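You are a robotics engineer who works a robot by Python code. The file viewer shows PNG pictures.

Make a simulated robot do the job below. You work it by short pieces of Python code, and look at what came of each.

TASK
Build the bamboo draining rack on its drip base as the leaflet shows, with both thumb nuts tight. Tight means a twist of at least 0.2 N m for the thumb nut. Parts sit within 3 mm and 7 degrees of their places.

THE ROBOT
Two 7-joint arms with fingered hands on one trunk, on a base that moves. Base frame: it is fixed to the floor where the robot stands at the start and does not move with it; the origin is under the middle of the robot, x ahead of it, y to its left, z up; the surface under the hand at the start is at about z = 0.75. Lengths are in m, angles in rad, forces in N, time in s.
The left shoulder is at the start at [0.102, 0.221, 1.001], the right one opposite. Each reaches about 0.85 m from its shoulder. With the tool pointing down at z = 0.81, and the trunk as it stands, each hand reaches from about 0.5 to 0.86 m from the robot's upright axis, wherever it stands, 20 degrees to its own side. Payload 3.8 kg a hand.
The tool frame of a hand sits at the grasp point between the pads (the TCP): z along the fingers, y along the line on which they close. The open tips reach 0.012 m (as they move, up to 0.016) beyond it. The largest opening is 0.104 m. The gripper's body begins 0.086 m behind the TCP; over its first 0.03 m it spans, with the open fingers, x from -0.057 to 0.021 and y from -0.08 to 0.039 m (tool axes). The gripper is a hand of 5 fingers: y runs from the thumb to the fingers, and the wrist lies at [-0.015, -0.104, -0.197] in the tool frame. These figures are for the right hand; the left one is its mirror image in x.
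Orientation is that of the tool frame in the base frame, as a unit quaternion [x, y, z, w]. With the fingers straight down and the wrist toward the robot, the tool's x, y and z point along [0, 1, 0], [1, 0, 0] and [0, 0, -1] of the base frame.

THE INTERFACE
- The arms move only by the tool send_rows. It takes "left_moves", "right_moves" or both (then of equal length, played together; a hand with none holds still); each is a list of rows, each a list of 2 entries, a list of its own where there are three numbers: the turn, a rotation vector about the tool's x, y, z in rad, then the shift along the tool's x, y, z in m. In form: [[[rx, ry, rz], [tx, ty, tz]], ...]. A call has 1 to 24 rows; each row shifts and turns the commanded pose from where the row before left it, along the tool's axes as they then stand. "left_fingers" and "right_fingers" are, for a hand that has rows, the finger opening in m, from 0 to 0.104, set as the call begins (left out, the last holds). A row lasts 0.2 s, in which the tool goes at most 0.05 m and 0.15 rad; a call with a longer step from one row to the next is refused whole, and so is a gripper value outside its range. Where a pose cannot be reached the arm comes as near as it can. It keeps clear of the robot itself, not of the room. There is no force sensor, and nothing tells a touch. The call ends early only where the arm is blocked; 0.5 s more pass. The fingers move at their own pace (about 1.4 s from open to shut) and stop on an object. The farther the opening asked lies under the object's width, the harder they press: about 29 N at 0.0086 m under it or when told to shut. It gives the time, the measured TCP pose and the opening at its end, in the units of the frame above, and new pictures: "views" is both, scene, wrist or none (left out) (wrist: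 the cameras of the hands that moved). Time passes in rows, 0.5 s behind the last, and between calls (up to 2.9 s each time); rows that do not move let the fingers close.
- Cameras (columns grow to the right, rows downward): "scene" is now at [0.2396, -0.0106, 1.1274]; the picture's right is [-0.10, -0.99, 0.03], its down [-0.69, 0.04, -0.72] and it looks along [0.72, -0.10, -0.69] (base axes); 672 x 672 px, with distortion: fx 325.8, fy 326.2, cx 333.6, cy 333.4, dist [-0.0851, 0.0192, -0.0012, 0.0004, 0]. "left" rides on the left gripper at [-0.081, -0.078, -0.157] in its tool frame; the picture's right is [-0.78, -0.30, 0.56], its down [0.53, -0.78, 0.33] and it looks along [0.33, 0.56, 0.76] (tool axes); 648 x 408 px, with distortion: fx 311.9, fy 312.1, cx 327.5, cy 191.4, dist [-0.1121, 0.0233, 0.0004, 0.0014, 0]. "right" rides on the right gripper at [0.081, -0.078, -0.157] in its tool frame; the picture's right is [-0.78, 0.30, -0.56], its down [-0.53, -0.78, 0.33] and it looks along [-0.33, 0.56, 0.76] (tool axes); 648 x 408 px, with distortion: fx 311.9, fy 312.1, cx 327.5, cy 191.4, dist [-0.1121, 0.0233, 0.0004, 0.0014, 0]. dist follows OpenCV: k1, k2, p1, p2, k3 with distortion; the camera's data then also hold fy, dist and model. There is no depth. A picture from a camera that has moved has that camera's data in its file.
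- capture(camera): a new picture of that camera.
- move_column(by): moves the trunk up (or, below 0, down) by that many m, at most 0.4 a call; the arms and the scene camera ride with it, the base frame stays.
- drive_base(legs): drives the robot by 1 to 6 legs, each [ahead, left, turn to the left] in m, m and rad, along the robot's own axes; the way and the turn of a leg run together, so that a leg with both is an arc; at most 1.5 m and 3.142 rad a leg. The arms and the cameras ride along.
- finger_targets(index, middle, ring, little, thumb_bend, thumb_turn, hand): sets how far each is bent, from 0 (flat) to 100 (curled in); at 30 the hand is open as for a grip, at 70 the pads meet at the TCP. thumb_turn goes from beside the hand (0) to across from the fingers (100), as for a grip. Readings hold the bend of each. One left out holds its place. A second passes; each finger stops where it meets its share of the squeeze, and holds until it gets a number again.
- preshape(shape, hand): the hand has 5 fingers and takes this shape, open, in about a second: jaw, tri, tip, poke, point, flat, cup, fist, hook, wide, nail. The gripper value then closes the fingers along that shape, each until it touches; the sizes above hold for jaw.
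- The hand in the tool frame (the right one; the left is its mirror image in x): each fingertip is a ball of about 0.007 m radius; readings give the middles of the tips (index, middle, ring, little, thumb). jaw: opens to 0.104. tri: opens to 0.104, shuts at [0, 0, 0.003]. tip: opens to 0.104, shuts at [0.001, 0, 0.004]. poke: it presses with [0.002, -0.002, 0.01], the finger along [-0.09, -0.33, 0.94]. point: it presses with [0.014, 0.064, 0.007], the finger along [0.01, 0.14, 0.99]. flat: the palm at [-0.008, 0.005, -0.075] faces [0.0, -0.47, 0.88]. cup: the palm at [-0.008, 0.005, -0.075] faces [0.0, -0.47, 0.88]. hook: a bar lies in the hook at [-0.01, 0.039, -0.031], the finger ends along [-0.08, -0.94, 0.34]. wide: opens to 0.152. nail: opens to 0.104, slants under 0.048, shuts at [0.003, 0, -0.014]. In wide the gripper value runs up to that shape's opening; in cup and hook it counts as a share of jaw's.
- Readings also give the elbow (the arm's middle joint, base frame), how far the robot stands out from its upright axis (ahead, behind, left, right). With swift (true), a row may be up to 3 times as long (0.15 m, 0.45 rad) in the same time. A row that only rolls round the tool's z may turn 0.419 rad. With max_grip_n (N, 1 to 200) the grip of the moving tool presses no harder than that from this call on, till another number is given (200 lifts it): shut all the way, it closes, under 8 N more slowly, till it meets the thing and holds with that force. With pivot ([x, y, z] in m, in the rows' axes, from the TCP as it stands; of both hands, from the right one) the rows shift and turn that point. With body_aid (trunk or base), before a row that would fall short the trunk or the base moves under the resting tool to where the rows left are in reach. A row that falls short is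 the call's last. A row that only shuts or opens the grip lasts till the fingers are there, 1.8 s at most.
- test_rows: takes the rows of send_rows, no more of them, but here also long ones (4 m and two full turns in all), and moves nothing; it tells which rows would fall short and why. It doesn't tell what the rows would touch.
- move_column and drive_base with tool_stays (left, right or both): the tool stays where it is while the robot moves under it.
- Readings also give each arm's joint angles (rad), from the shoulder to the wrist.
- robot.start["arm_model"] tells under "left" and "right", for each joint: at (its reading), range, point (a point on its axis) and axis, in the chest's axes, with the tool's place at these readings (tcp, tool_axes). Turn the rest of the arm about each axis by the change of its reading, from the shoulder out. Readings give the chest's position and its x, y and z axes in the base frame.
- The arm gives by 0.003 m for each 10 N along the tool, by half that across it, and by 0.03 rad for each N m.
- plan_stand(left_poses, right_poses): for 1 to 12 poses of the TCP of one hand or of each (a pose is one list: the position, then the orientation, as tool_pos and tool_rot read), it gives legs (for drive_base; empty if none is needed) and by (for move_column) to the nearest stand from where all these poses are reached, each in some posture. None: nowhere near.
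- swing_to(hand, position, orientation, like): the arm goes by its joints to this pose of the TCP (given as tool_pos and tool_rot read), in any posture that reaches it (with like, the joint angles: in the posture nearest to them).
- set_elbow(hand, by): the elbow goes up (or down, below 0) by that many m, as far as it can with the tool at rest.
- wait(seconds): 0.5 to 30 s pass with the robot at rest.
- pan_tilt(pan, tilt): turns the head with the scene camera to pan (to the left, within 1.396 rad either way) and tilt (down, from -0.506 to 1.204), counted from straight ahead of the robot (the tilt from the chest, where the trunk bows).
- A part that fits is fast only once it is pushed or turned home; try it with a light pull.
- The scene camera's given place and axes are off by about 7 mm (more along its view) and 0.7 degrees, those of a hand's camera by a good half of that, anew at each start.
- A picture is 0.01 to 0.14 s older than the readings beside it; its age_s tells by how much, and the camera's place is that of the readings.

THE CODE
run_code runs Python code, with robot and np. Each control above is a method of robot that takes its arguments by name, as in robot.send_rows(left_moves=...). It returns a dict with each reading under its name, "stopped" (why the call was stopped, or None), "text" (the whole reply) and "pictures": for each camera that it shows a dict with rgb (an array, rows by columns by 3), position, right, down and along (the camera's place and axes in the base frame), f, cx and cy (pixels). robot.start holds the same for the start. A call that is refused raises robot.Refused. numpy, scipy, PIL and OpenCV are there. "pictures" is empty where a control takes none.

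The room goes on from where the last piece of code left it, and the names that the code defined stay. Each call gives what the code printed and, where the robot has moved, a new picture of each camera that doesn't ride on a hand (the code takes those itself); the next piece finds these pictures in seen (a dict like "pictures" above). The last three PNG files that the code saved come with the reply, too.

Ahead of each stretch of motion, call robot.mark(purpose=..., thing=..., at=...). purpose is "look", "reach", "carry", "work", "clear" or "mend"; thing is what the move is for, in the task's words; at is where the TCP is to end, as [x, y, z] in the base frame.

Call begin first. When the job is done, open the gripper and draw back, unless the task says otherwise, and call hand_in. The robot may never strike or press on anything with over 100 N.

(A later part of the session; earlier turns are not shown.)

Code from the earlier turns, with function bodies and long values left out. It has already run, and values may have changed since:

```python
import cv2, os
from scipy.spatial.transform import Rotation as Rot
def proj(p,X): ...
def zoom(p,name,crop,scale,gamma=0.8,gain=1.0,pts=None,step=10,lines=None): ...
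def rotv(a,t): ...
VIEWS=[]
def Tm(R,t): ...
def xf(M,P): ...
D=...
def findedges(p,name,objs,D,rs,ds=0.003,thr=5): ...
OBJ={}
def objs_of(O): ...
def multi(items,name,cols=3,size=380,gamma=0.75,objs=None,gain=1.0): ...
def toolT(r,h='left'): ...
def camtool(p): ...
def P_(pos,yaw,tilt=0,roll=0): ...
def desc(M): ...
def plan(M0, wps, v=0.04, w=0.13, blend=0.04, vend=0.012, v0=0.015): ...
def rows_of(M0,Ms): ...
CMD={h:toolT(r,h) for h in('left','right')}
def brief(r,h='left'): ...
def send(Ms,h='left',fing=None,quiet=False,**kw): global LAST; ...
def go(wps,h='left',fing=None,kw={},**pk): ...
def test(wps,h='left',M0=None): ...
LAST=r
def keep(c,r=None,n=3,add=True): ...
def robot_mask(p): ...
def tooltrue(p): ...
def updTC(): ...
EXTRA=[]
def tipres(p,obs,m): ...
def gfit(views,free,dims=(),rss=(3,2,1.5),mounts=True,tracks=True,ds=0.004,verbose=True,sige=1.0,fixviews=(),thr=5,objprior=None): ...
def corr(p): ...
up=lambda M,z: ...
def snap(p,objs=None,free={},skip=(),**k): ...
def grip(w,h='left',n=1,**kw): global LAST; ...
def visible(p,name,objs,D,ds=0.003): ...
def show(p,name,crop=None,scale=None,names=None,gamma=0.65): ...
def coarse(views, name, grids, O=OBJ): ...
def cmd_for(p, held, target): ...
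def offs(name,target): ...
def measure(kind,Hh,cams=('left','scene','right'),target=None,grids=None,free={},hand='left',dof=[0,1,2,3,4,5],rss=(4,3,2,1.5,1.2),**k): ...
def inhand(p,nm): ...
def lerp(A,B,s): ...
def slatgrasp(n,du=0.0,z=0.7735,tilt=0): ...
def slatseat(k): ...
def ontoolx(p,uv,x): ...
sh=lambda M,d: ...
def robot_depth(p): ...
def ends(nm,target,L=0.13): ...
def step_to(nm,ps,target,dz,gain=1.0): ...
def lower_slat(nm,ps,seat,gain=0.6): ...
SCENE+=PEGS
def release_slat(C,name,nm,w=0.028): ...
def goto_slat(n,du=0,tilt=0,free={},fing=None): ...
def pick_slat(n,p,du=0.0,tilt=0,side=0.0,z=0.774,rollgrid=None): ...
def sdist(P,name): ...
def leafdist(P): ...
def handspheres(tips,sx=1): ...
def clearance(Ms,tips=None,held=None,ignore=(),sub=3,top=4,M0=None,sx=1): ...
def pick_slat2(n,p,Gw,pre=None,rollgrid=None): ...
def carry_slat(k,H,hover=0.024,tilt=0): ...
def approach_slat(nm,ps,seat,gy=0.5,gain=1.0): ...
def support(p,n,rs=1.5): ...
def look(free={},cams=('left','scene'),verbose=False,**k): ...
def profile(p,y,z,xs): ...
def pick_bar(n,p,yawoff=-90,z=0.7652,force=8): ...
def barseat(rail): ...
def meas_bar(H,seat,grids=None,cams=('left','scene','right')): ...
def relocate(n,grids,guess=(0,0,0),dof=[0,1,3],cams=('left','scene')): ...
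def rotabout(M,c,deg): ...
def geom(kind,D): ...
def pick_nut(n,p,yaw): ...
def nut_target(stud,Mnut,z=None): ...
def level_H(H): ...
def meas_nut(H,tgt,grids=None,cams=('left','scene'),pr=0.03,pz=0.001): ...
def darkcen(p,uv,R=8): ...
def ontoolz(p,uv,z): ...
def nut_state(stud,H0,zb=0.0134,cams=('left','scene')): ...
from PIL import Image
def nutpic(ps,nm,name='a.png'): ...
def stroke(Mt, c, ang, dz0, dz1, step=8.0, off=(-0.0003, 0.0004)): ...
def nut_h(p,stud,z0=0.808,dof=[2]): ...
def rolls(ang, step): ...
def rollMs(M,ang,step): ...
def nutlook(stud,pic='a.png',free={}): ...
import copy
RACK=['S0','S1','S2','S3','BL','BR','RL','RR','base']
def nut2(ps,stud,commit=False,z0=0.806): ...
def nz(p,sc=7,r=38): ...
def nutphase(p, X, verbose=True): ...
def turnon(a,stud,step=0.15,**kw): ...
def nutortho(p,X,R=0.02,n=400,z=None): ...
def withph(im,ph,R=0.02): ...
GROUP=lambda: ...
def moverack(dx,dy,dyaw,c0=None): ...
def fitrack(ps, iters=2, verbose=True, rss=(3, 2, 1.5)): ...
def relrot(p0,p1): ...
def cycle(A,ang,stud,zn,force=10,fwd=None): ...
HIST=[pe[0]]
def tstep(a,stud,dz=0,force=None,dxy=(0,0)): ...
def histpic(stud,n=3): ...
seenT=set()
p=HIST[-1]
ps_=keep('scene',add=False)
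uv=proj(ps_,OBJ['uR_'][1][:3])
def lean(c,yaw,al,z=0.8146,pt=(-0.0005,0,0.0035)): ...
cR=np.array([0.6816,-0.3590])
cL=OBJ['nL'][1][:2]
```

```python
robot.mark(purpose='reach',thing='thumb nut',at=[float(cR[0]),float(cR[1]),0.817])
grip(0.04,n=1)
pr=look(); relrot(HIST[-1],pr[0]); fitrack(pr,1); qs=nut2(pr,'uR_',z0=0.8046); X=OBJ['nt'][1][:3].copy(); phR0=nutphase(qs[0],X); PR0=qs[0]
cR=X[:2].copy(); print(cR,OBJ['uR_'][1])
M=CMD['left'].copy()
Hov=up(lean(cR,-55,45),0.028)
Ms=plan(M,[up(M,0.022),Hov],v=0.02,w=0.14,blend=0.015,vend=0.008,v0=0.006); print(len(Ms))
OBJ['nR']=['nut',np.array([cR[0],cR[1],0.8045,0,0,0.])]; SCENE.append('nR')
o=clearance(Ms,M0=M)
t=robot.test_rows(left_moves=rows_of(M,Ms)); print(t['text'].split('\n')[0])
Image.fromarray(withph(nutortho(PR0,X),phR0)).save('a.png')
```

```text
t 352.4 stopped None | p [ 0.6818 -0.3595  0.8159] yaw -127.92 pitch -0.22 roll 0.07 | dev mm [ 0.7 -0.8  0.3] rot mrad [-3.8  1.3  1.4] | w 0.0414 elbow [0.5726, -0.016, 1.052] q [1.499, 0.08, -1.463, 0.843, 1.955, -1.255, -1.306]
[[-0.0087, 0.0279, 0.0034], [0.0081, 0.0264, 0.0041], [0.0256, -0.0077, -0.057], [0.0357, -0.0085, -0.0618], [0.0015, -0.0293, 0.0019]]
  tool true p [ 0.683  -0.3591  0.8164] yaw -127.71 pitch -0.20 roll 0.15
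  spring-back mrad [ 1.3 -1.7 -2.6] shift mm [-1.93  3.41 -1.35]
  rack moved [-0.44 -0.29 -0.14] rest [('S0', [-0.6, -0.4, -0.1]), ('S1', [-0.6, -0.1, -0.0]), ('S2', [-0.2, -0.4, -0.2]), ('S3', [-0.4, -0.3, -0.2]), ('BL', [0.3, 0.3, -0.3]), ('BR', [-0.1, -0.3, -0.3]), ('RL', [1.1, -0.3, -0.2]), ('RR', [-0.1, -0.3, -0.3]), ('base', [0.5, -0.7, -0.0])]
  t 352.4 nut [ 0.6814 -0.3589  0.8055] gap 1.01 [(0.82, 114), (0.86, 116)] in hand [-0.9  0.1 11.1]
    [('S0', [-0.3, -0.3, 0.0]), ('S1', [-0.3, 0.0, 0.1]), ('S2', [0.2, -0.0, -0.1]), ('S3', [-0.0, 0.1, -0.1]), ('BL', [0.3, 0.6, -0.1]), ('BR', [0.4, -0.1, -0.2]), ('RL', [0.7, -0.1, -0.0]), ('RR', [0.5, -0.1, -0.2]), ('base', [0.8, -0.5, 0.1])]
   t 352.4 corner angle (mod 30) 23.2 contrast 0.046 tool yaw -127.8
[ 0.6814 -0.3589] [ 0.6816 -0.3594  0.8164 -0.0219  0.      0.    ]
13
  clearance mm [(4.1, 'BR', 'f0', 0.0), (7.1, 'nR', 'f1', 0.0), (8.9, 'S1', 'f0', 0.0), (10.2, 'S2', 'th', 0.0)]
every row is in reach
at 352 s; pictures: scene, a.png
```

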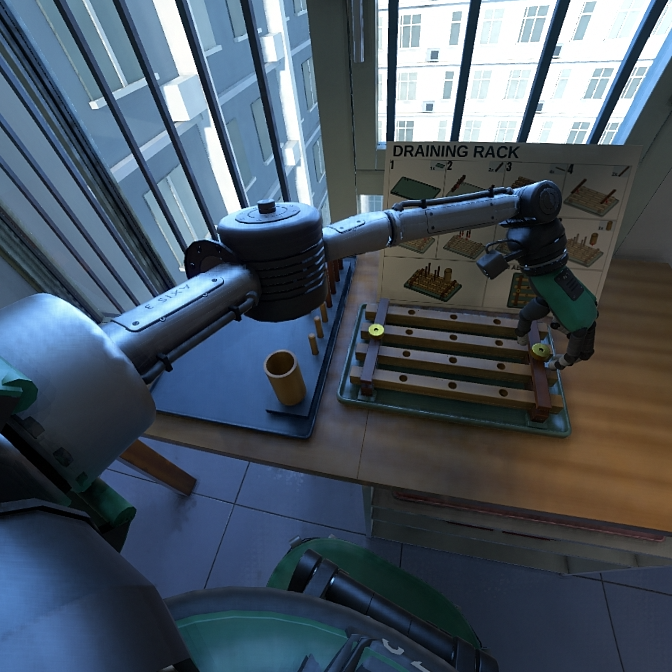

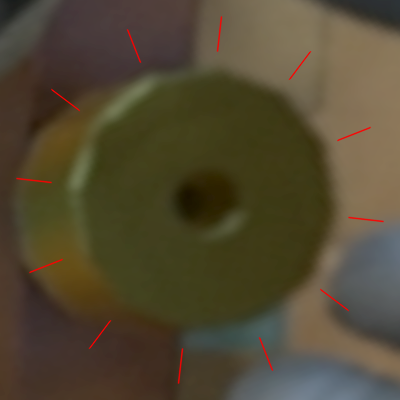

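```python
send(Ms)
r=robot.preshape(shape='tip',hand='left'); LAST=r; brief(r,'left'); print(r['left_fingertips'],r['left_bend'])
ps=look(); qs=nut2(ps,'uR_',z0=0.8046)
show(qs[0],'a.png',scale=2)
uv=proj(ps[0],OBJ['nt'][1][:3]+[0,0,0.007]); zoom(ps[0],'b.png',(uv[0]-45,uv[1]-40,uv[0]+45,uv[1]+40),10,gamma=0.6)
```

```text
["left joints allow a turn about the tool's z of: [1.745, -1.222]"]
t 355.5 stopped None | p [ 0.6808 -0.3604  0.8462] yaw -55.04 pitch -0.07 roll 44.83 | dev mm [ 1.2 -0.3  0.8] rot mrad [-2.8  1.7 -0.7] | w 0.0408 elbow [0.5737, -0.0408, 1.104] q [1.716, -0.01, -1.895, 1.531, 0.576, -1.44, 0.85]
t 356.4 stopped None | p [ 0.6809 -0.3603  0.8461] yaw -55.14 pitch -0.03 roll 44.84 | dev mm [ 1.3 -0.2  0.7] rot mrad [-2.   1.9 -2.5] | w 0.0986 elbow [0.5737, -0.0408, 1.104] q [1.716, -0.01, -1.895, 1.531, 0.576, -1.44, 0.85]
[[-0.0012, 0.0577, 0.0022], [0.0096, -0.0035, -0.0448], [0.0248, -0.0071, -0.0563], [0.0364, -0.0082, -0.0626], [0.0003, -0.0588, 0.0021]] [30.0, 91.0, 95.0, 96.0, 34.0, 98.0]
  tool true p [ 0.682  -0.3606  0.8461] yaw -55.17 pitch -0.13 roll 44.73
  t 356.4 nut [ 0.6815 -0.3593  0.8051] gap 0.64 [(0.81, 115), (0, 0)] in hand [-28.3  -1.4  29.9]
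    [('S0', [-0.4, -0.1, -0.0]), ('S1', [-0.2, -0.1, 0.0]), ('S2', [0.1, -0.1, -0.1]), ('S3', [-0.1, 0.2, -0.0]), ('BL', [0.3, 0.7, -0.0]), ('BR', [-0.5, -0.8, -0.3]), ('RL', [0.5, -0.2, -0.1]), ('RR', [0.1, 0.2, 0.1]), ('base', [0.6, -0.4, 0.1])]
at 356 s; pictures: scene, a.png, b.png
```

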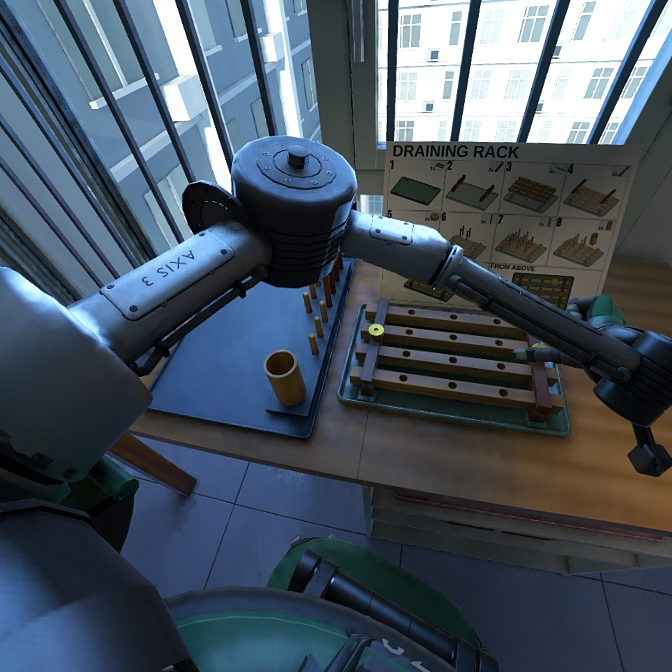

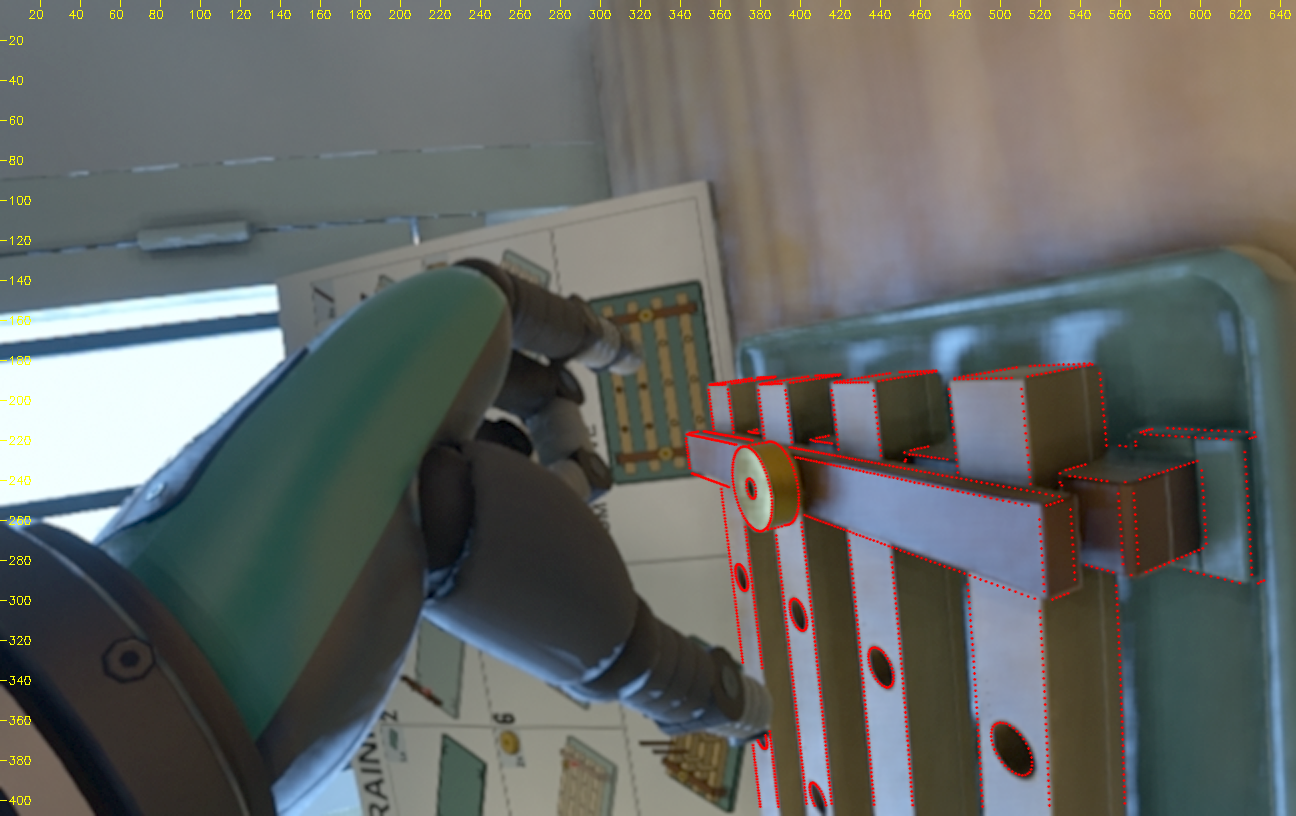

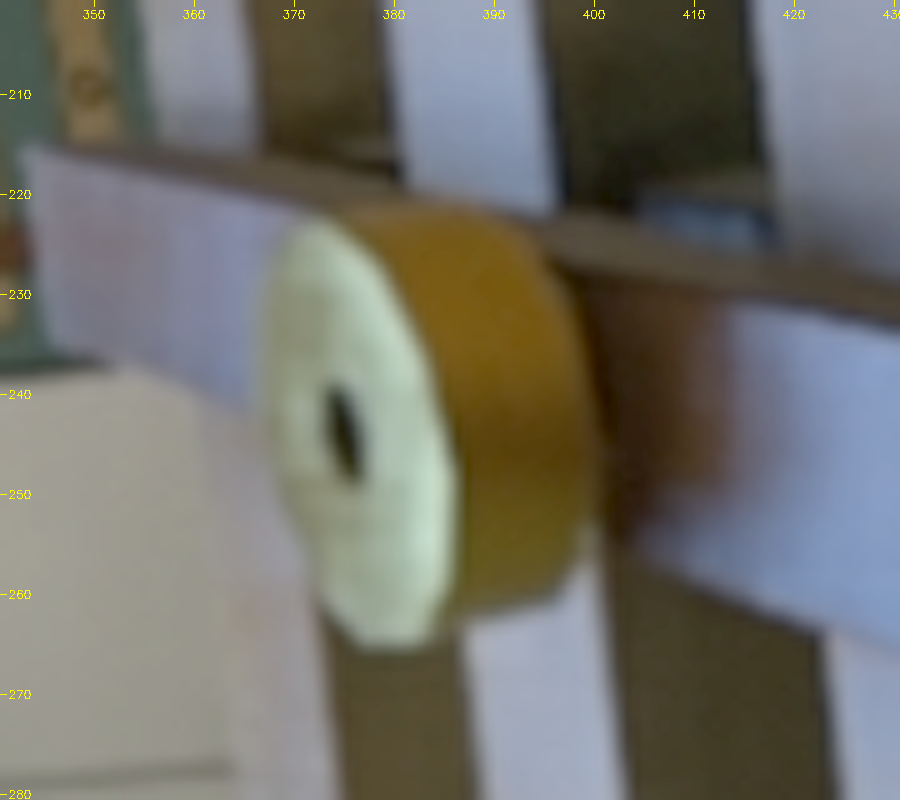

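```python
def nutbar(p,stud,bar):
    sav=copy.deepcopy({n:OBJ[n] for n in RACK}); nn='nL' if stud=='uL_' else 'nR'
    OBJ['nt']=['nut',OBJ[nn][1].copy()]; q=dict(p); q['d']=q['d'].copy(); q['objs']=[n for n in SCENE if n!=nn]+['nt']; q['skip']=[]
    gfit([q],{'nt':[0,1,2],bar:[0,1,2,3]},mounts=False,tracks=False,ds=0.001,thr=3,verbose=False,rss=(3,2,1.5,1.2),objprior=[0.0005,0.0005,0.002,0.02,0.02,0.02])
    print('   nut',np.round(OBJ['nt'][1][:3],4),'bar',np.round(OBJ[bar][1][:3],4),'nut - bar origin mm %.2f'%((OBJ['nt'][1][2]-OBJ[bar][1][2])*1000)); OBJ.update(sav); return q
q=nutbar(ps[0],'uR_','BR'); nutphase(q,OBJ['nt'][1][:3])
Gw=lean(cR,-55,45,z=0.8150); G=corr(ps[0])(Gw)
go(G,fing=0.042,v=0.008,vend=0.003,v0=0.004)
print(LAST['left_fingertips'])
ps=look(); q=nutbar(ps[0],'uR_','BR'); X=OBJ['nt'][1][:3].copy(); nutphase(q,X)
Mt=tooltrue(q); print('tips world - nut mid',np.round((xf(Mt,np.array(LAST['left_fingertips'])[[0,4]])-(X+[0,0,0.0099]))*1000,1))
show(q,'a.png',scale=2)
uv=proj(ps[0],X+[0,0,0.007]); zoom(ps[0],'b.png',(uv[0]-55,uv[1]-60,uv[0]+45,uv[1]+60),8,gamma=0.6)
```

```text
nut [ 0.6815 -0.3593  0.8051] bar [ 0.6825 -0.3588  0.7967] nut - bar origin mm 8.44
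   t 356.4 corner angle (mod 30) 23.1 contrast 0.020 tool yaw -55.2
["left joints allow a turn about the tool's z of: [1.745, -1.222]"]
t 357.7 stopped None | p [ 0.6787 -0.3602  0.8181] yaw -54.68 pitch 0.05 roll 45.18 | dev mm [ 1.5 -0.5  0.9] rot mrad [-1.9  0.5  2.6] | w 0.0437 elbow [0.5683, -0.0401, 1.079] q [1.62, -0.017, -1.888, 1.492, 0.489, -1.449, 0.848]
[[0.0003, 0.0293, 0.004], [0.0093, -0.004, -0.0472], [0.0248, -0.0071, -0.0563], [0.0364, -0.0082, -0.0626], [-0.0002, -0.0298, 0.0021]]
  tool true p [ 0.6789 -0.3599  0.8182] yaw -54.80 pitch -0.18 roll 44.95
   nut [ 0.6813 -0.3589  0.8052] bar [ 0.6825 -0.3587  0.7966] nut - bar origin mm 8.62
   t 357.7 corner angle (mod 30) 13.7 contrast 0.008 tool yaw -54.8
tips world - nut mid [[ 17.  -23.3   0.4]
 [-18.5  24.    1.3]]
at 358 s; pictures: scene, a.png, b.png
```

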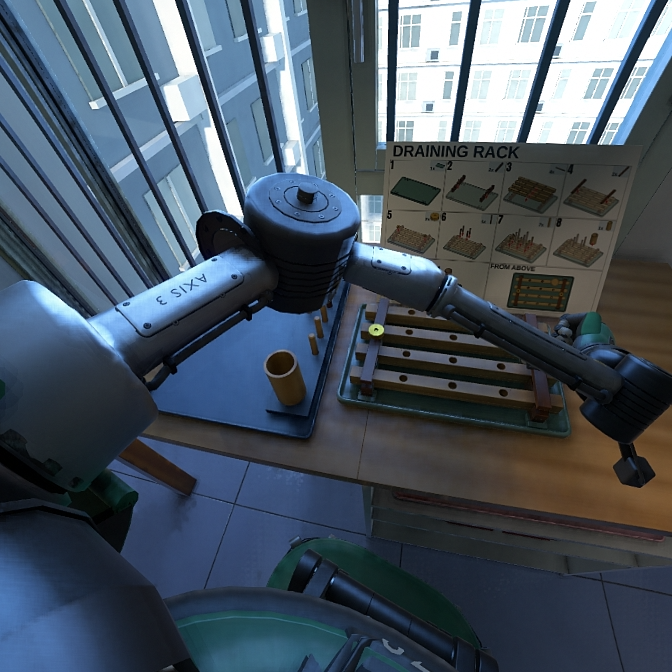

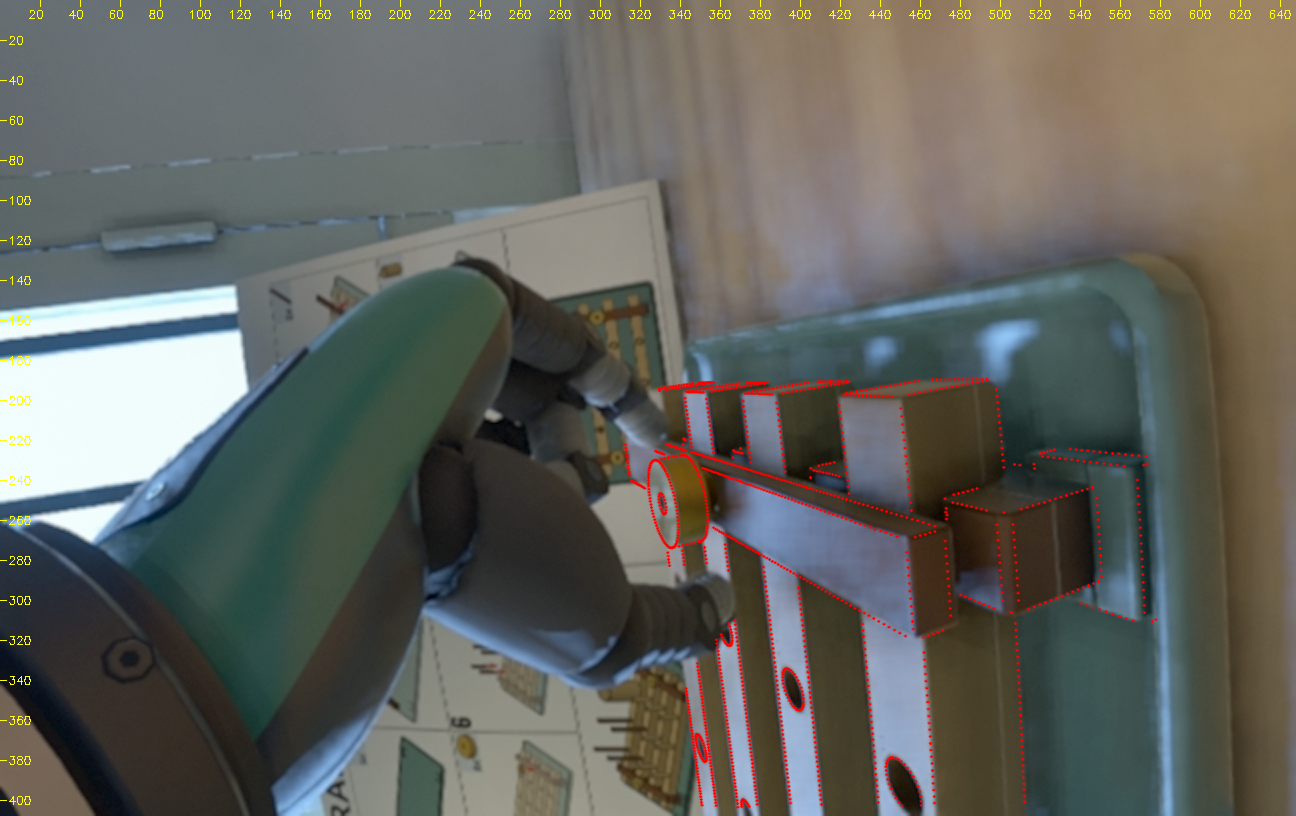

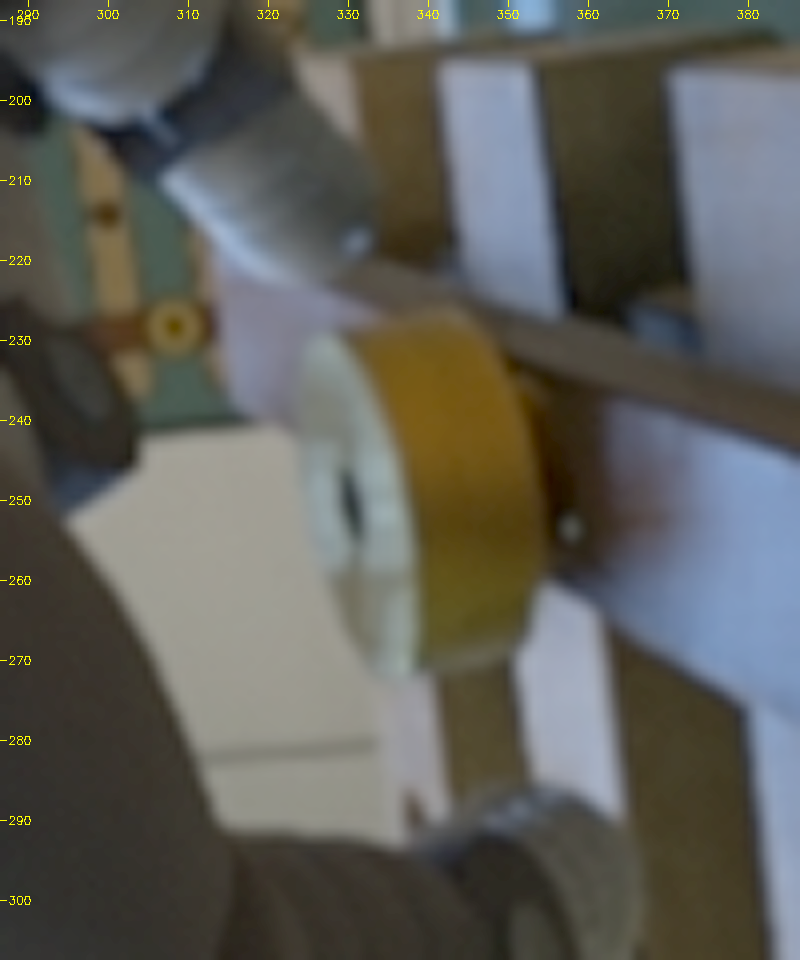

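```python
def loadinfo(X,ref=None):
    pe=look(); Mt=tooltrue(pe[0]); f=np.array(LAST['left_fingertips'])[[0,4]]; W=xf(Mt,f)-(X+[0,0,0.0099])
    d=Mt@np.linalg.inv(CMD['left']); rv=Rot.from_matrix(d[:3,:3]).as_rotvec()*1000
    print('  tips tool',np.round(f*1000,1).tolist(),'w',LAST['left_grip_width'])
    print('  tips about nut: r',np.round(np.hypot(W[:,0],W[:,1])*1000,1),'az',np.round(np.degrees(np.arctan2(W[:,1],W[:,0])),1),'z',np.round(W[:,2]*1000,1),'| true-cmd mm',np.round((Mt-CMD['left'])[:3,3]*1000,1),'mrad(world)',np.round(rv,1),'q',LAST['left_joint angles'])
    HIST.append(pe[0]); return pe
def sidepic(X,n=3,name='a.png'):
    ims=[]
    for p in HIST[-n:]:
        uv=proj(p,X+[0,0,0.01]); u,v=int(round(uv[0])),int(round(uv[1])); ims.append(zoom(p,None,(u-32,v-55,u+32,v+55),7,gamma=0.6))
    Image.fromarray(np.hstack(ims)).save(name)
XR=X.copy(); cR=X[:2].copy()
pe=loadinfo(XR)
robot.mark(purpose='work',thing='thumb nut',at=[float(v) for v in CMD['left'][:3,3]])
B=sh(CMD['left'],[0.0003,0.0002,-0.0008])
send([B,B,B,B],fing=0.0,max_grip_n=30,quiet=True)
pe=loadinfo(XR)
cc=cR-(tooltrue(pe[0])-CMD['left'])[:2,3]*0.7
send([rotabout(B,cc,-a) for a in (5,12.5,20)],quiet=True)
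pe=loadinfo(XR)
sidepic(XR)
```

```text
tool true p [ 0.6789 -0.3599  0.8182] yaw -54.79 pitch -0.18 roll 44.94
  tips tool [[0.3, 29.3, 4.0], [-0.2, -29.8, 2.1]] w 0.0437
  tips about nut: r [28.7 30.4] az [-53.9 127.6] z [0.6 1.4] | true-cmd mm [ 1.7 -0.2  1.1] mrad(world) [-7.6  1.5  0.6] q [1.62, -0.017, -1.888, 1.492, 0.489, -1.449, 0.848]
["left joints allow a turn about the tool's z of: [1.745, -1.222]"]
  tool true p [ 0.6795 -0.3604  0.8176] yaw -54.92 pitch -0.26 roll 44.91
  tips tool [[0.2, 15.8, 3.7], [1.0, -17.5, 3.4]] w 0.0158
  tips about nut: r [16.  17.3] az [-53.6 122.7] z [0.1 0.8] | true-cmd mm [ 2.  -0.9  1.3] mrad(world) [-9.1  1.2 -1.6] q [1.62, -0.017, -1.89, 1.491, 0.483, -1.443, 0.848]
["left joints allow a turn about the tool's z of: [1.92, -1.745]"]
  tool true p [ 0.68   -0.3577  0.8182] yaw -74.26 pitch 0.05 roll 45.41
  tips tool [[-0.5, 17.9, 4.6], [-4.3, -13.5, 2.4]] w 0.0157
  tips about nut: r [16.5 15.1] az [-67.4 114.3] z [-0.6 -1.7] | true-cmd mm [2.8 0.8 1.8] mrad(world) [-0.7 -2.7  9.9] q [1.67, 0.161, -1.939, 1.693, 0.389, -1.173, 0.717]
at 361 s; pictures: scene, a.png
```

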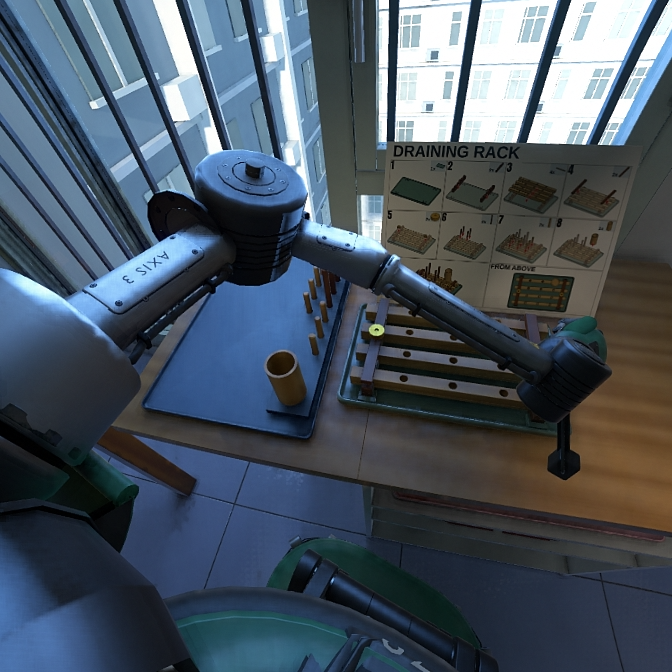

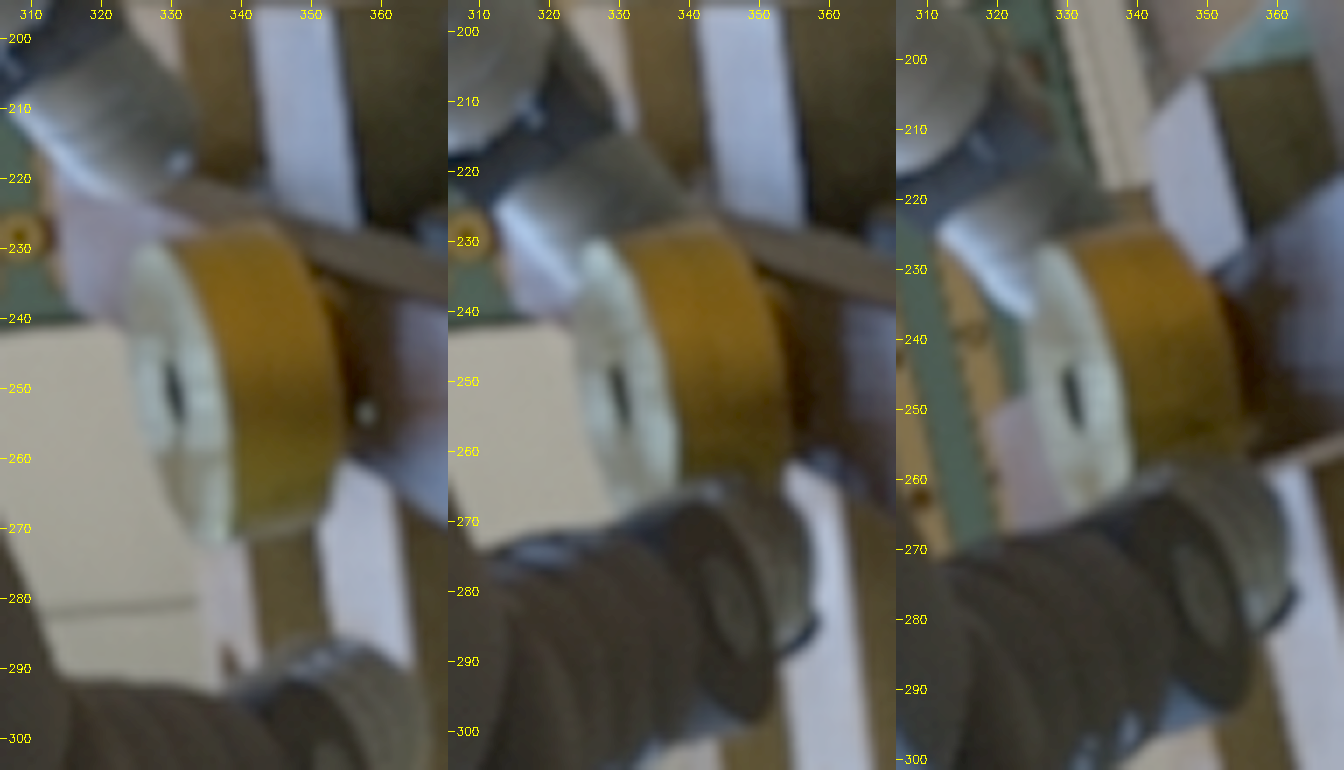

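```python
B2=CMD['left'].copy()
send([up(rotabout(B2,cc,-a),0.0007*a/12) for a in (6,12)],quiet=True)
pe=loadinfo(XR)
grip(0.042,n=1)
pr=loadinfo(XR); relrot(pe[0],pr[0])
fitrack(pr,1); q=nutbar(pr[0],'uR_','BR')
sidepic(XR)
```

```text
["left joints allow a turn about the tool's z of: [2.269, -2.269]"]
  tool true p [ 0.6802 -0.3579  0.8179] yaw -85.86 pitch 0.23 roll 45.31
  tips tool [[-0.5, 17.9, 4.6], [-4.3, -13.5, 2.4]] w 0.0161
  tips about nut: r [16.9 14.8] az [-79.5 103.3] z [-0.9 -1.9] | true-cmd mm [3.  0.1 0.8] mrad(world) [ 1.8 -0.7 16.8] q [1.723, 0.251, -1.988, 1.766, 0.354, -0.962, 0.644]
t 363.6 stopped None | p [ 0.678  -0.3596  0.8184] yaw -86.55 pitch -0.07 roll 45.33 | dev mm [ 0.8 -1.6  1.3] rot mrad [-3.5 -1.2  4.8] | w 0.0413 elbow [0.5921, 0.0341, 1.1] q [1.723, 0.253, -1.988, 1.766, 0.349, -0.953, 0.644]
[[0.0003, 0.0289, 0.0042], [0.008, -0.0041, -0.0479], [0.0245, -0.008, -0.0571], [0.0358, -0.0088, -0.0618], [-0.0002, -0.0291, 0.003]]
  tool true p [ 0.6786 -0.3592  0.8178] yaw -86.42 pitch -0.03 roll 45.28
  tips tool [[0.3, 28.9, 4.2], [-0.2, -29.1, 3.0]] w 0.0413
  tips about nut: r [29.1 28.9] az [-85.5  95. ] z [-0.1  0.4] | true-cmd mm [ 1.4 -1.2  0.7] mrad(world) [-2.7 -0.4  7.1] q [1.723, 0.253, -1.988, 1.766, 0.349, -0.953, 0.644]
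  spring-back mrad [-4.5  0.3 -9.8] shift mm [-1.58 -1.36 -0.13]
  rack moved [-0.63  0.03 -0.17] rest [('S0', [-0.5, 0.3, -0.1]), ('S1', [-0.5, -0.0, -0.1]), ('S2', [-0.5, -0.1, -0.4]), ('S3', [-1.1, -0.1, -0.2]), ('BL', [0.3, 0.4, -0.3]), ('BR', [-0.9, 0.2, -0.2]), ('RL', [0.7, -0.3, -0.1]), ('RR', [-0.0, 0.3, -0.2]), ('base', [-0.6, -1.0, -0.4])]
   nut [ 0.6802 -0.3591  0.8053] bar [ 0.6807 -0.3583  0.7975] nut - bar origin mm 7.76
at 364 s; pictures: scene, a.png
```

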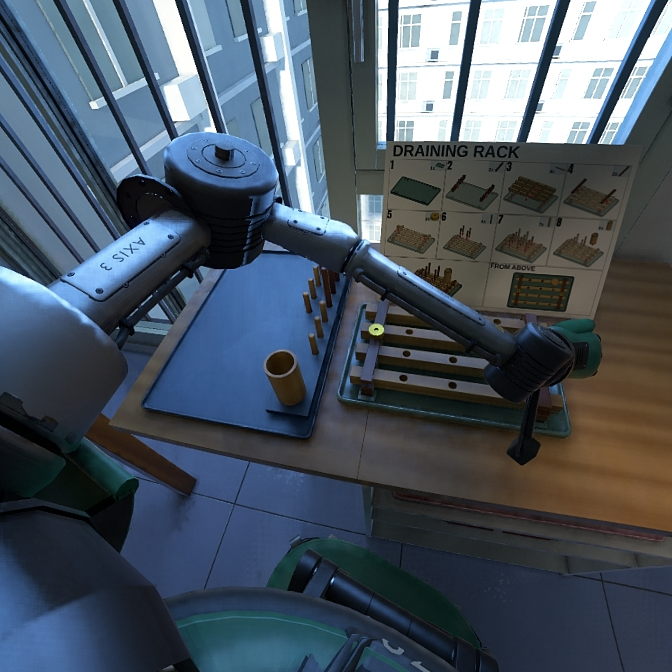

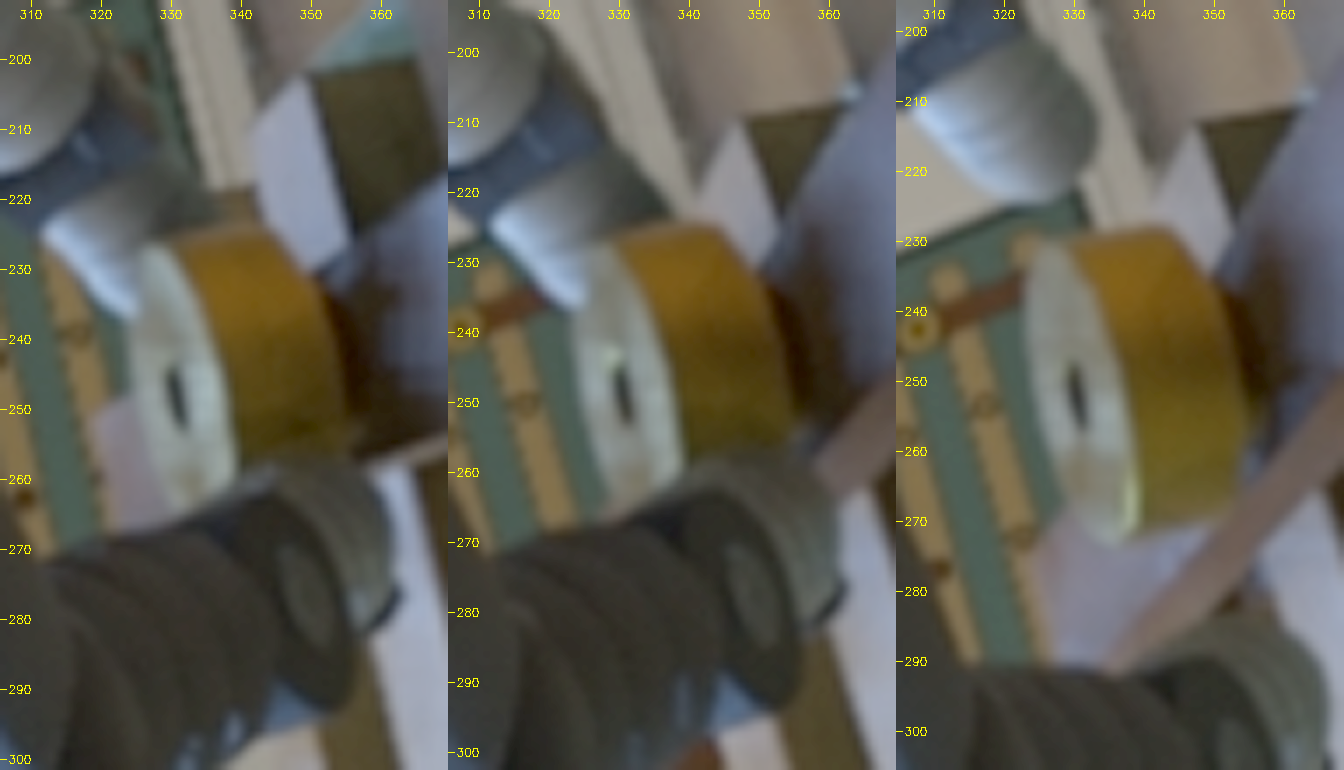

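```python
from scipy.optimize import least_squares
def polyedges(p,X,R=0.0132,hd=0.0095,mask=None):
    cam=np.array(p['position']); az=np.arctan2(cam[1]-X[1],cam[0]-X[0]); g=p['rgb'].astype(np.float32); out=[]
    for z,angs in ((X[2]+D['nH'],np.arange(0,360,3.)),(X[2]+D['nH']-hd,np.arange(-84,85,3.))):
        th=az+np.radians(angs); f=lambda t:np.c_[X[0]+R*np.cos(t),X[1]+R*np.sin(t),np.full(len(t),z)]
        uv=proj(p,f(th)); tg=proj(p,f(th+0.01))-uv; tg/=np.linalg.norm(tg,axis=1)[:,None]; n=np.c_[tg[:,1],-tg[:,0]]
        s=np.arange(-2.4,2.41,0.1); U=(uv[:,None,:]+s[None,:,None]*n[:,None,:]).astype(np.float32)
        v=cv2.remap(g,U[...,0],U[...,1],cv2.INTER_CUBIC); gr=np.linalg.norm(v[:,6:]-v[:,:-6],axis=-1); k=gr.argmax(1); ss=s[3:-3]
        for i in range(len(th)):
            if 0<k[i]<len(ss)-1 and gr[i,k[i]]>2.5:
                w=np.clip(gr[i]-0.7*gr[i,k[i]],0,None)*(np.abs(ss-ss[k[i]])<1); out.append((uv[i]+n[i]*(w*ss).sum()/w.sum(),z>X[2]+0.01,angs[i],gr[i,k[i]]))
    return out
def polyfit(p,X,verbose=True,name=None):
    E=polyedges(p,X); uv=np.array([e[0] for e in E]); top=np.array([e[1] for e in E]); wt=np.clip(np.array([e[3] for e in E])/8,0,1)
    def outline(v,ph,z,R):
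        t=np.radians(ph+30*np.arange(13)); return proj(p,np.c_[v[0]+R*np.cos(t),v[1]+R*np.sin(t),np.full(13,z)])
    def dist(P,q):
        a,b=P[:-1],P[1:]; d=b-a; t=np.clip(((q[:,None]-a)*d).sum(-1)/(d*d).sum(-1),0,1); r=q[:,None]-(a+t[...,None]*d); dd=np.linalg.norm(r,axis=-1); i=dd.argmin(1); k=np.arange(len(q))
        return dd[k,i]*np.sign(np.cross(d[i],r[k,i]))
    cost=[];sol=[]
    for ph in np.arange(0,30,2.):
        def res(x):
            v=X[:2]+x[:2]*1e-3
            return np.r_[dist(outline(v,ph,X[2]+D['nH']+x[2]*1e-3,0.0134+x[4]*1e-3),uv[top])*wt[top],dist(outline(v,ph,X[2]+D['nH']-0.0095+x[3]*1e-3,0.0134+x[5]*1e-3),uv[~top])*wt[~top],x*[.3,.3,.3,.3,1,1]]
        r=least_squares(res,np.zeros(6),loss='cauchy',f_scale=0.2); cost.append(r.cost); sol.append(r.x)
    cost=np.array(cost); z=(-cost*np.exp(1j*np.radians(np.arange(0,30,2.)*12))).sum(); ph=np.degrees(np.angle(z))/12%30
    if verbose: print('   t',p['r']['time'],'phase %.1f'%ph,'cost min/max %.2f %.2f'%(cost.min(),cost.max()),np.round(sol[cost.argmin()],2),len(E))
    return ph
import warnings; warnings.filterwarnings('ignore')
L=[p for p in EXTRA if p['cam']=='left' and p['r']['time']>352]
for p in L: polyfit(p,np.array([0.6812,-0.3591,0.8051]) if p['r']['time']<360 else np.array([0.6804,-0.3591,0.8052]))
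```

```text
t 352.4 phase 25.5 cost min/max 2.78 4.75 [ 0.18 -0.21  0.61 -0.17 -0.37  0.29] 166
   t 356.4 phase 26.7 cost min/max 3.48 4.24 [ 0.02  0.15  0.17 -0.46 -0.07 -0.14] 164
   t 357.7 phase 28.3 cost min/max 3.35 3.78 [-0.02  0.    0.23 -0.22 -0.11  0.13] 168
   t 357.7 phase 28.0 cost min/max 3.32 3.77 [-0.03  0.06  0.24 -0.22 -0.1   0.12] 167
   t 360.0 phase 22.9 cost min/max 2.98 3.40 [-0.02 -0.01  0.42 -0.1   0.02  0.08] 154
   t 361.0 phase 22.1 cost min/max 3.99 4.21 [ 0.07  0.23  0.2  -0.37 -0.02 -0.1 ] 147
   t 361.9 phase 16.3 cost min/max 3.81 4.44 [-0.02  0.57  0.27 -0.17  0.12  0.12] 160
   t 363.6 phase 10.2 cost min/max 3.74 3.94 [-0.07 -0.12 -0.   -0.71 -0.05 -0.49] 175
at 364 s; pictures: none, as the robot has not moved
```

```python
XR=np.array([0.6804,-0.3591,0.8052]); cR=XR[:2].copy(); OBJ['nR'][1][:2]=cR
B=sh(B,[-0.0009,-0.0002,0.0003]); cc=cR-np.array([0.0014,-0.0006])
robot.mark(purpose='work',thing='thumb nut',at=[float(v) for v in B[:3,3]])
M=CMD['left'].copy()
send([lerp(M,B,s_) for s_ in (0.15,0.4,0.65,0.88,1.0)],quiet=True)
p0=loadinfo(XR); polyfit(p0[0],XR)
send([B,B,B,B]+[up(rotabout(B,cc,-a),0.0007*a/34) for a in (6,14,22,29,34)],fing=0.0,max_grip_n=30,quiet=True)
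pe=loadinfo(XR); polyfit(pe[0],XR)
grip(0.042,n=1)
pr=loadinfo(XR); relrot(pe[0],pr[0]); polyfit(pr[0],XR)
sidepic(XR)
```

```text
["left joints allow a turn about the tool's z of: [1.745, -1.222]"]
  tool true p [ 0.677  -0.3604  0.817 ] yaw -54.79 pitch -0.18 roll 45.02
  tips tool [[0.3, 28.9, 4.2], [-0.2, -29.1, 3.0]] w 0.0413
  tips about nut: r [28. 30.] az [-55.4 128.1] z [-0.7 -0.4] | true-cmd mm [ 0.4 -0.7  0.4] mrad(world) [-6.9  0.4  0.7] q [1.609, -0.019, -1.881, 1.491, 0.476, -1.456, 0.845]
   t 365.1 phase 16.1 cost min/max 3.51 4.24 [-0.21  0.16  0.04 -0.29  0.04  0.45] 173
["left joints allow a turn about the tool's z of: [2.269, -2.269]"]
  tool true p [ 0.6777 -0.3583  0.8188] yaw -88.35 pitch 0.22 roll 45.41
  tips tool [[0.1, 18.9, 5.3], [-6.4, -13.5, 1.1]] w 0.0177
  tips about nut: r [18.  15.8] az [-84.7 115.7] z [-0.1 -1.6] | true-cmd mm [ 1.3 -0.2  1.4] mrad(world) [ 1.7 -2.5  8.4] q [1.721, 0.269, -1.988, 1.775, 0.346, -0.922, 0.618]
   t 368.5 phase 13.8 cost min/max 3.25 3.64 [-0.17  0.38  0.05 -0.48  0.2   0.16] 135
t 370.1 stopped None | p [ 0.6775 -0.3604  0.818 ] yaw -88.72 pitch 0.09 roll 45.39 | dev mm [ 1.1 -2.3  0.6] rot mrad [-0.7 -2.1  1.8] | w 0.0423 elbow [0.5936, 0.0384, 1.1047] q [1.719, 0.271, -1.988, 1.773, 0.344, -0.915, 0.618]
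[[-0.0001, 0.0282, 0.0039], [0.0091, -0.0033, -0.0474], [0.0251, -0.0069, -0.0563], [0.0356, -0.0074, -0.0616], [0.0003, -0.0294, 0.0034]]
  tool true p [ 0.678  -0.3597  0.8173] yaw -88.73 pitch 0.01 roll 45.22
  tips tool [[-0.1, 28.2, 3.9], [0.3, -29.4, 3.4]] w 0.0423
  tips about nut: r [28.8 28.8] az [-88.2  90.9] z [-0.7 -0. ] | true-cmd mm [ 1.6 -1.6 -0.1] mrad(world) [-2.2  0.7  1.7] q [1.719, 0.271, -1.988, 1.773, 0.344, -0.915, 0.618]
  spring-back mrad [-3.9  3.2 -6.7] shift mm [ 0.29 -1.45 -1.49]
   t 370.1 phase 18.0 cost min/max 4.52 4.82 [-0.17 -0.08  0.06 -0.52  0.1  -0.65] 169
at 370 s; pictures: scene, a.png
```

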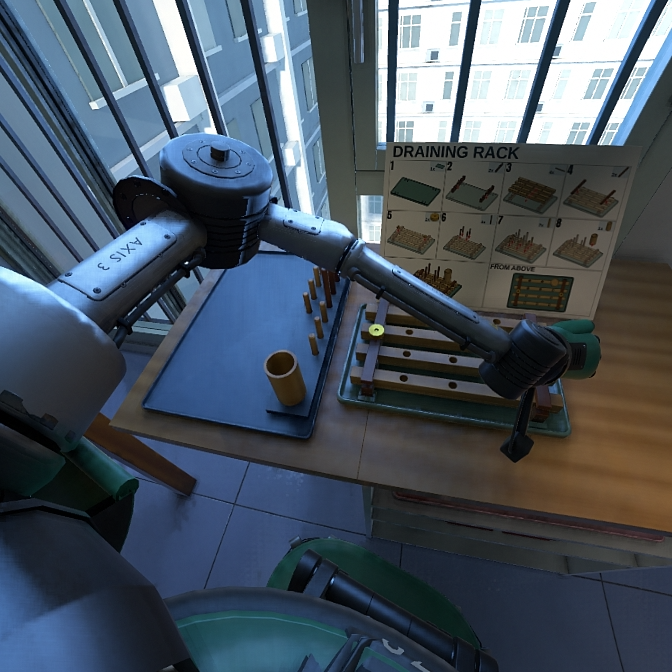

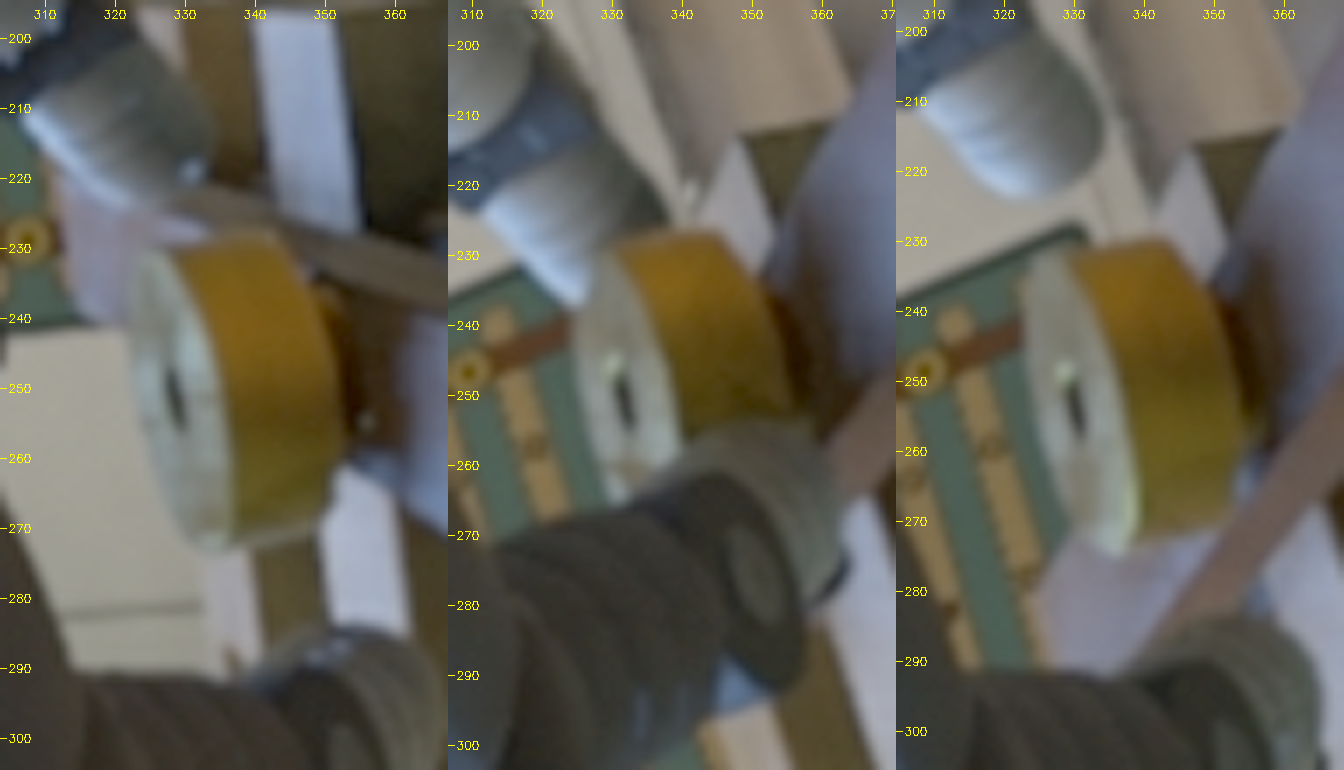

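```python
fitrack(pr,1)
cL=OBJ['nL'][1][:2].copy(); print(cL,OBJ['nR'][1])
M=CMD['left'].copy()
Hov=up(lean(cL,-52,45),0.022)
mid=up(lean((cL+cR)/2,-68,45),0.04)
wps=[up(M,0.03),mid,up(Hov,0.012),Hov]
Ms=plan(M,wps,v=0.04,w=0.13,blend=0.02,vend=0.006,v0=0.008); print(len(Ms))
o=clearance(Ms,M0=M)
o=clearance([lean(cL,y,45) for y in (-52,-70,-88)],top=8,ignore=('nL','uL_'))
t=robot.test_rows(left_moves=rows_of(M,Ms+[lean(cL,y,45) for y in (-52,-70,-88)])); print(t['text'].split('\n')[0])
```

```text
rack moved [ 0.61 -0.32  0.2 ] rest [('S0', [0.8, -0.5, 0.3]), ('S1', [0.8, -0.6, 0.3]), ('S2', [0.7, -0.3, -0.0]), ('S3', [0.1, 0.1, 0.2]), ('BL', [0.6, 0.1, 0.0]), ('BR', [1.3, -0.0, 0.3]), ('RL', [1.2, -0.4, 0.2]), ('RR', [2.3, -0.1, 0.3]), ('base', [0.3, -0.9, -0.2])]
[ 0.6936 -0.1   ] [ 0.6815 -0.3594  0.8045  0.0004  0.      0.    ]
11
  clearance mm [(6.5, 'nR', 'f0', 0.0), (13.4, 'BR', 'f0', 0.0), (14.0, 'S1', 'th', 0.0), (16.1, 'nL', 'f0', 1.0)]
  clearance mm [(8.2, 'BL', 'f0', 0.0), (11.5, 'S2', 'f0', 0.0), (12.3, 'S1', 'th', 0.0), (21.3, 'RL', 'f0', 0.0), (32.4, 'S0', 'th', 0.0), (37.9, 'cup', 'cam', 1.0), (39.0, 'S3', 'f0', 0.0), (42.7, 'base', 'th', 1.0)]
every row is in reach
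at 370 s; pictures: scene
```

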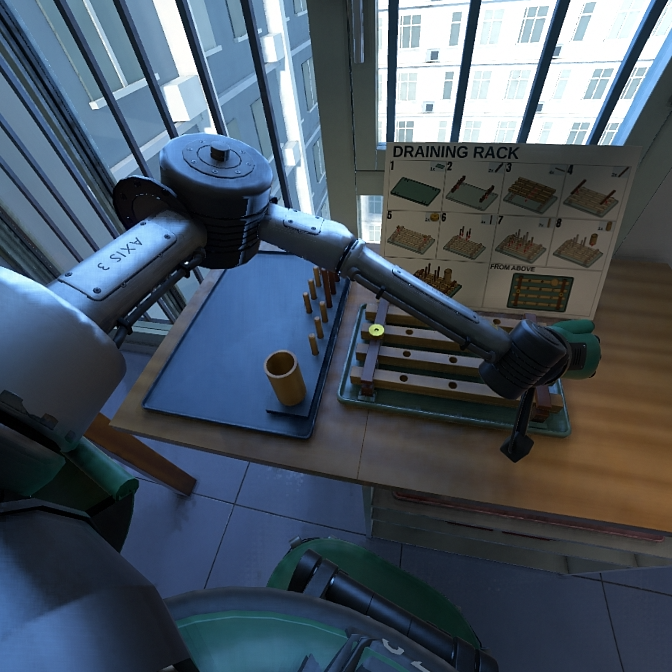

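```python
robot.mark(purpose='reach',thing='thumb nut',at=[float(cL[0]),float(cL[1]),0.817])
send(Ms)
ps=look(); fitrack(ps,1); qs=nut2(ps,'uL_',z0=0.8046); q=nutbar(ps[0],'uL_','BL'); XL=OBJ['nt'][1][:3].copy(); polyfit(q,XL); nutphase(q,XL)
show(q,'a.png',scale=2)
```

```text
["left joints allow a turn about the tool's z of: [4.014, -0.698]"]
t 372.8 stopped None | p [ 0.6922 -0.1021  0.8392] yaw -51.63 pitch -0.07 roll 44.91 | dev mm [ 0.3 -0.8 -0.2] rot mrad [-2.   0.5  6.4] | w 0.0422 elbow [0.5655, 0.2002, 1.116] q [1.803, 0.84, -2.084, 2.295, 0.295, -1.422, 0.897]
  tool true p [ 0.6922 -0.1015  0.8391] yaw -51.85 pitch -0.17 roll 44.87
  rack moved [ 0.17 -0.17  0.2 ] rest [('S0', [0.1, -0.4, 0.2]), ('S1', [0.2, -0.2, 0.2]), ('S2', [0.4, -0.2, 0.2]), ('S3', [-0.0, 0.2, 0.2]), ('BL', [0.2, -0.1, 0.1]), ('BR', [0.0, 0.0, 0.1]), ('RL', [0.2, -0.6, 0.0]), ('RR', [1.1, -0.1, -0.2]), ('base', [0.6, 0.3, 0.1])]
  t 372.8 nut [ 0.6934 -0.1     0.8047] gap 0.25 [(0.86, 115), (0, 0)] in hand [-22.9  -0.6  25.7]
    [('S0', [0.1, -0.0, 0.0]), ('S1', [0.2, 0.1, 0.0]), ('S2', [0.4, -0.1, -0.0]), ('S3', [0.0, 0.1, -0.0]), ('BL', [0.6, 0.1, -0.1]), ('BR', [-0.4, 0.1, -0.1]), ('RL', [0.7, -0.5, -0.2]), ('RR', [0.6, 0.4, -0.1]), ('base', [0.6, 0.5, -0.1])]
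   nut [ 0.6933 -0.0999  0.8046] bar [ 0.6932 -0.1001  0.7963] nut - bar origin mm 8.35
   t 372.8 phase 15.6 cost min/max 3.42 3.98 [-0.1  -0.19  0.05 -0.58  0.01 -0.01] 177
   t 372.8 corner angle (mod 30) 8.6 contrast 0.031 tool yaw -51.8
at 373 s; pictures: scene, a.png
```

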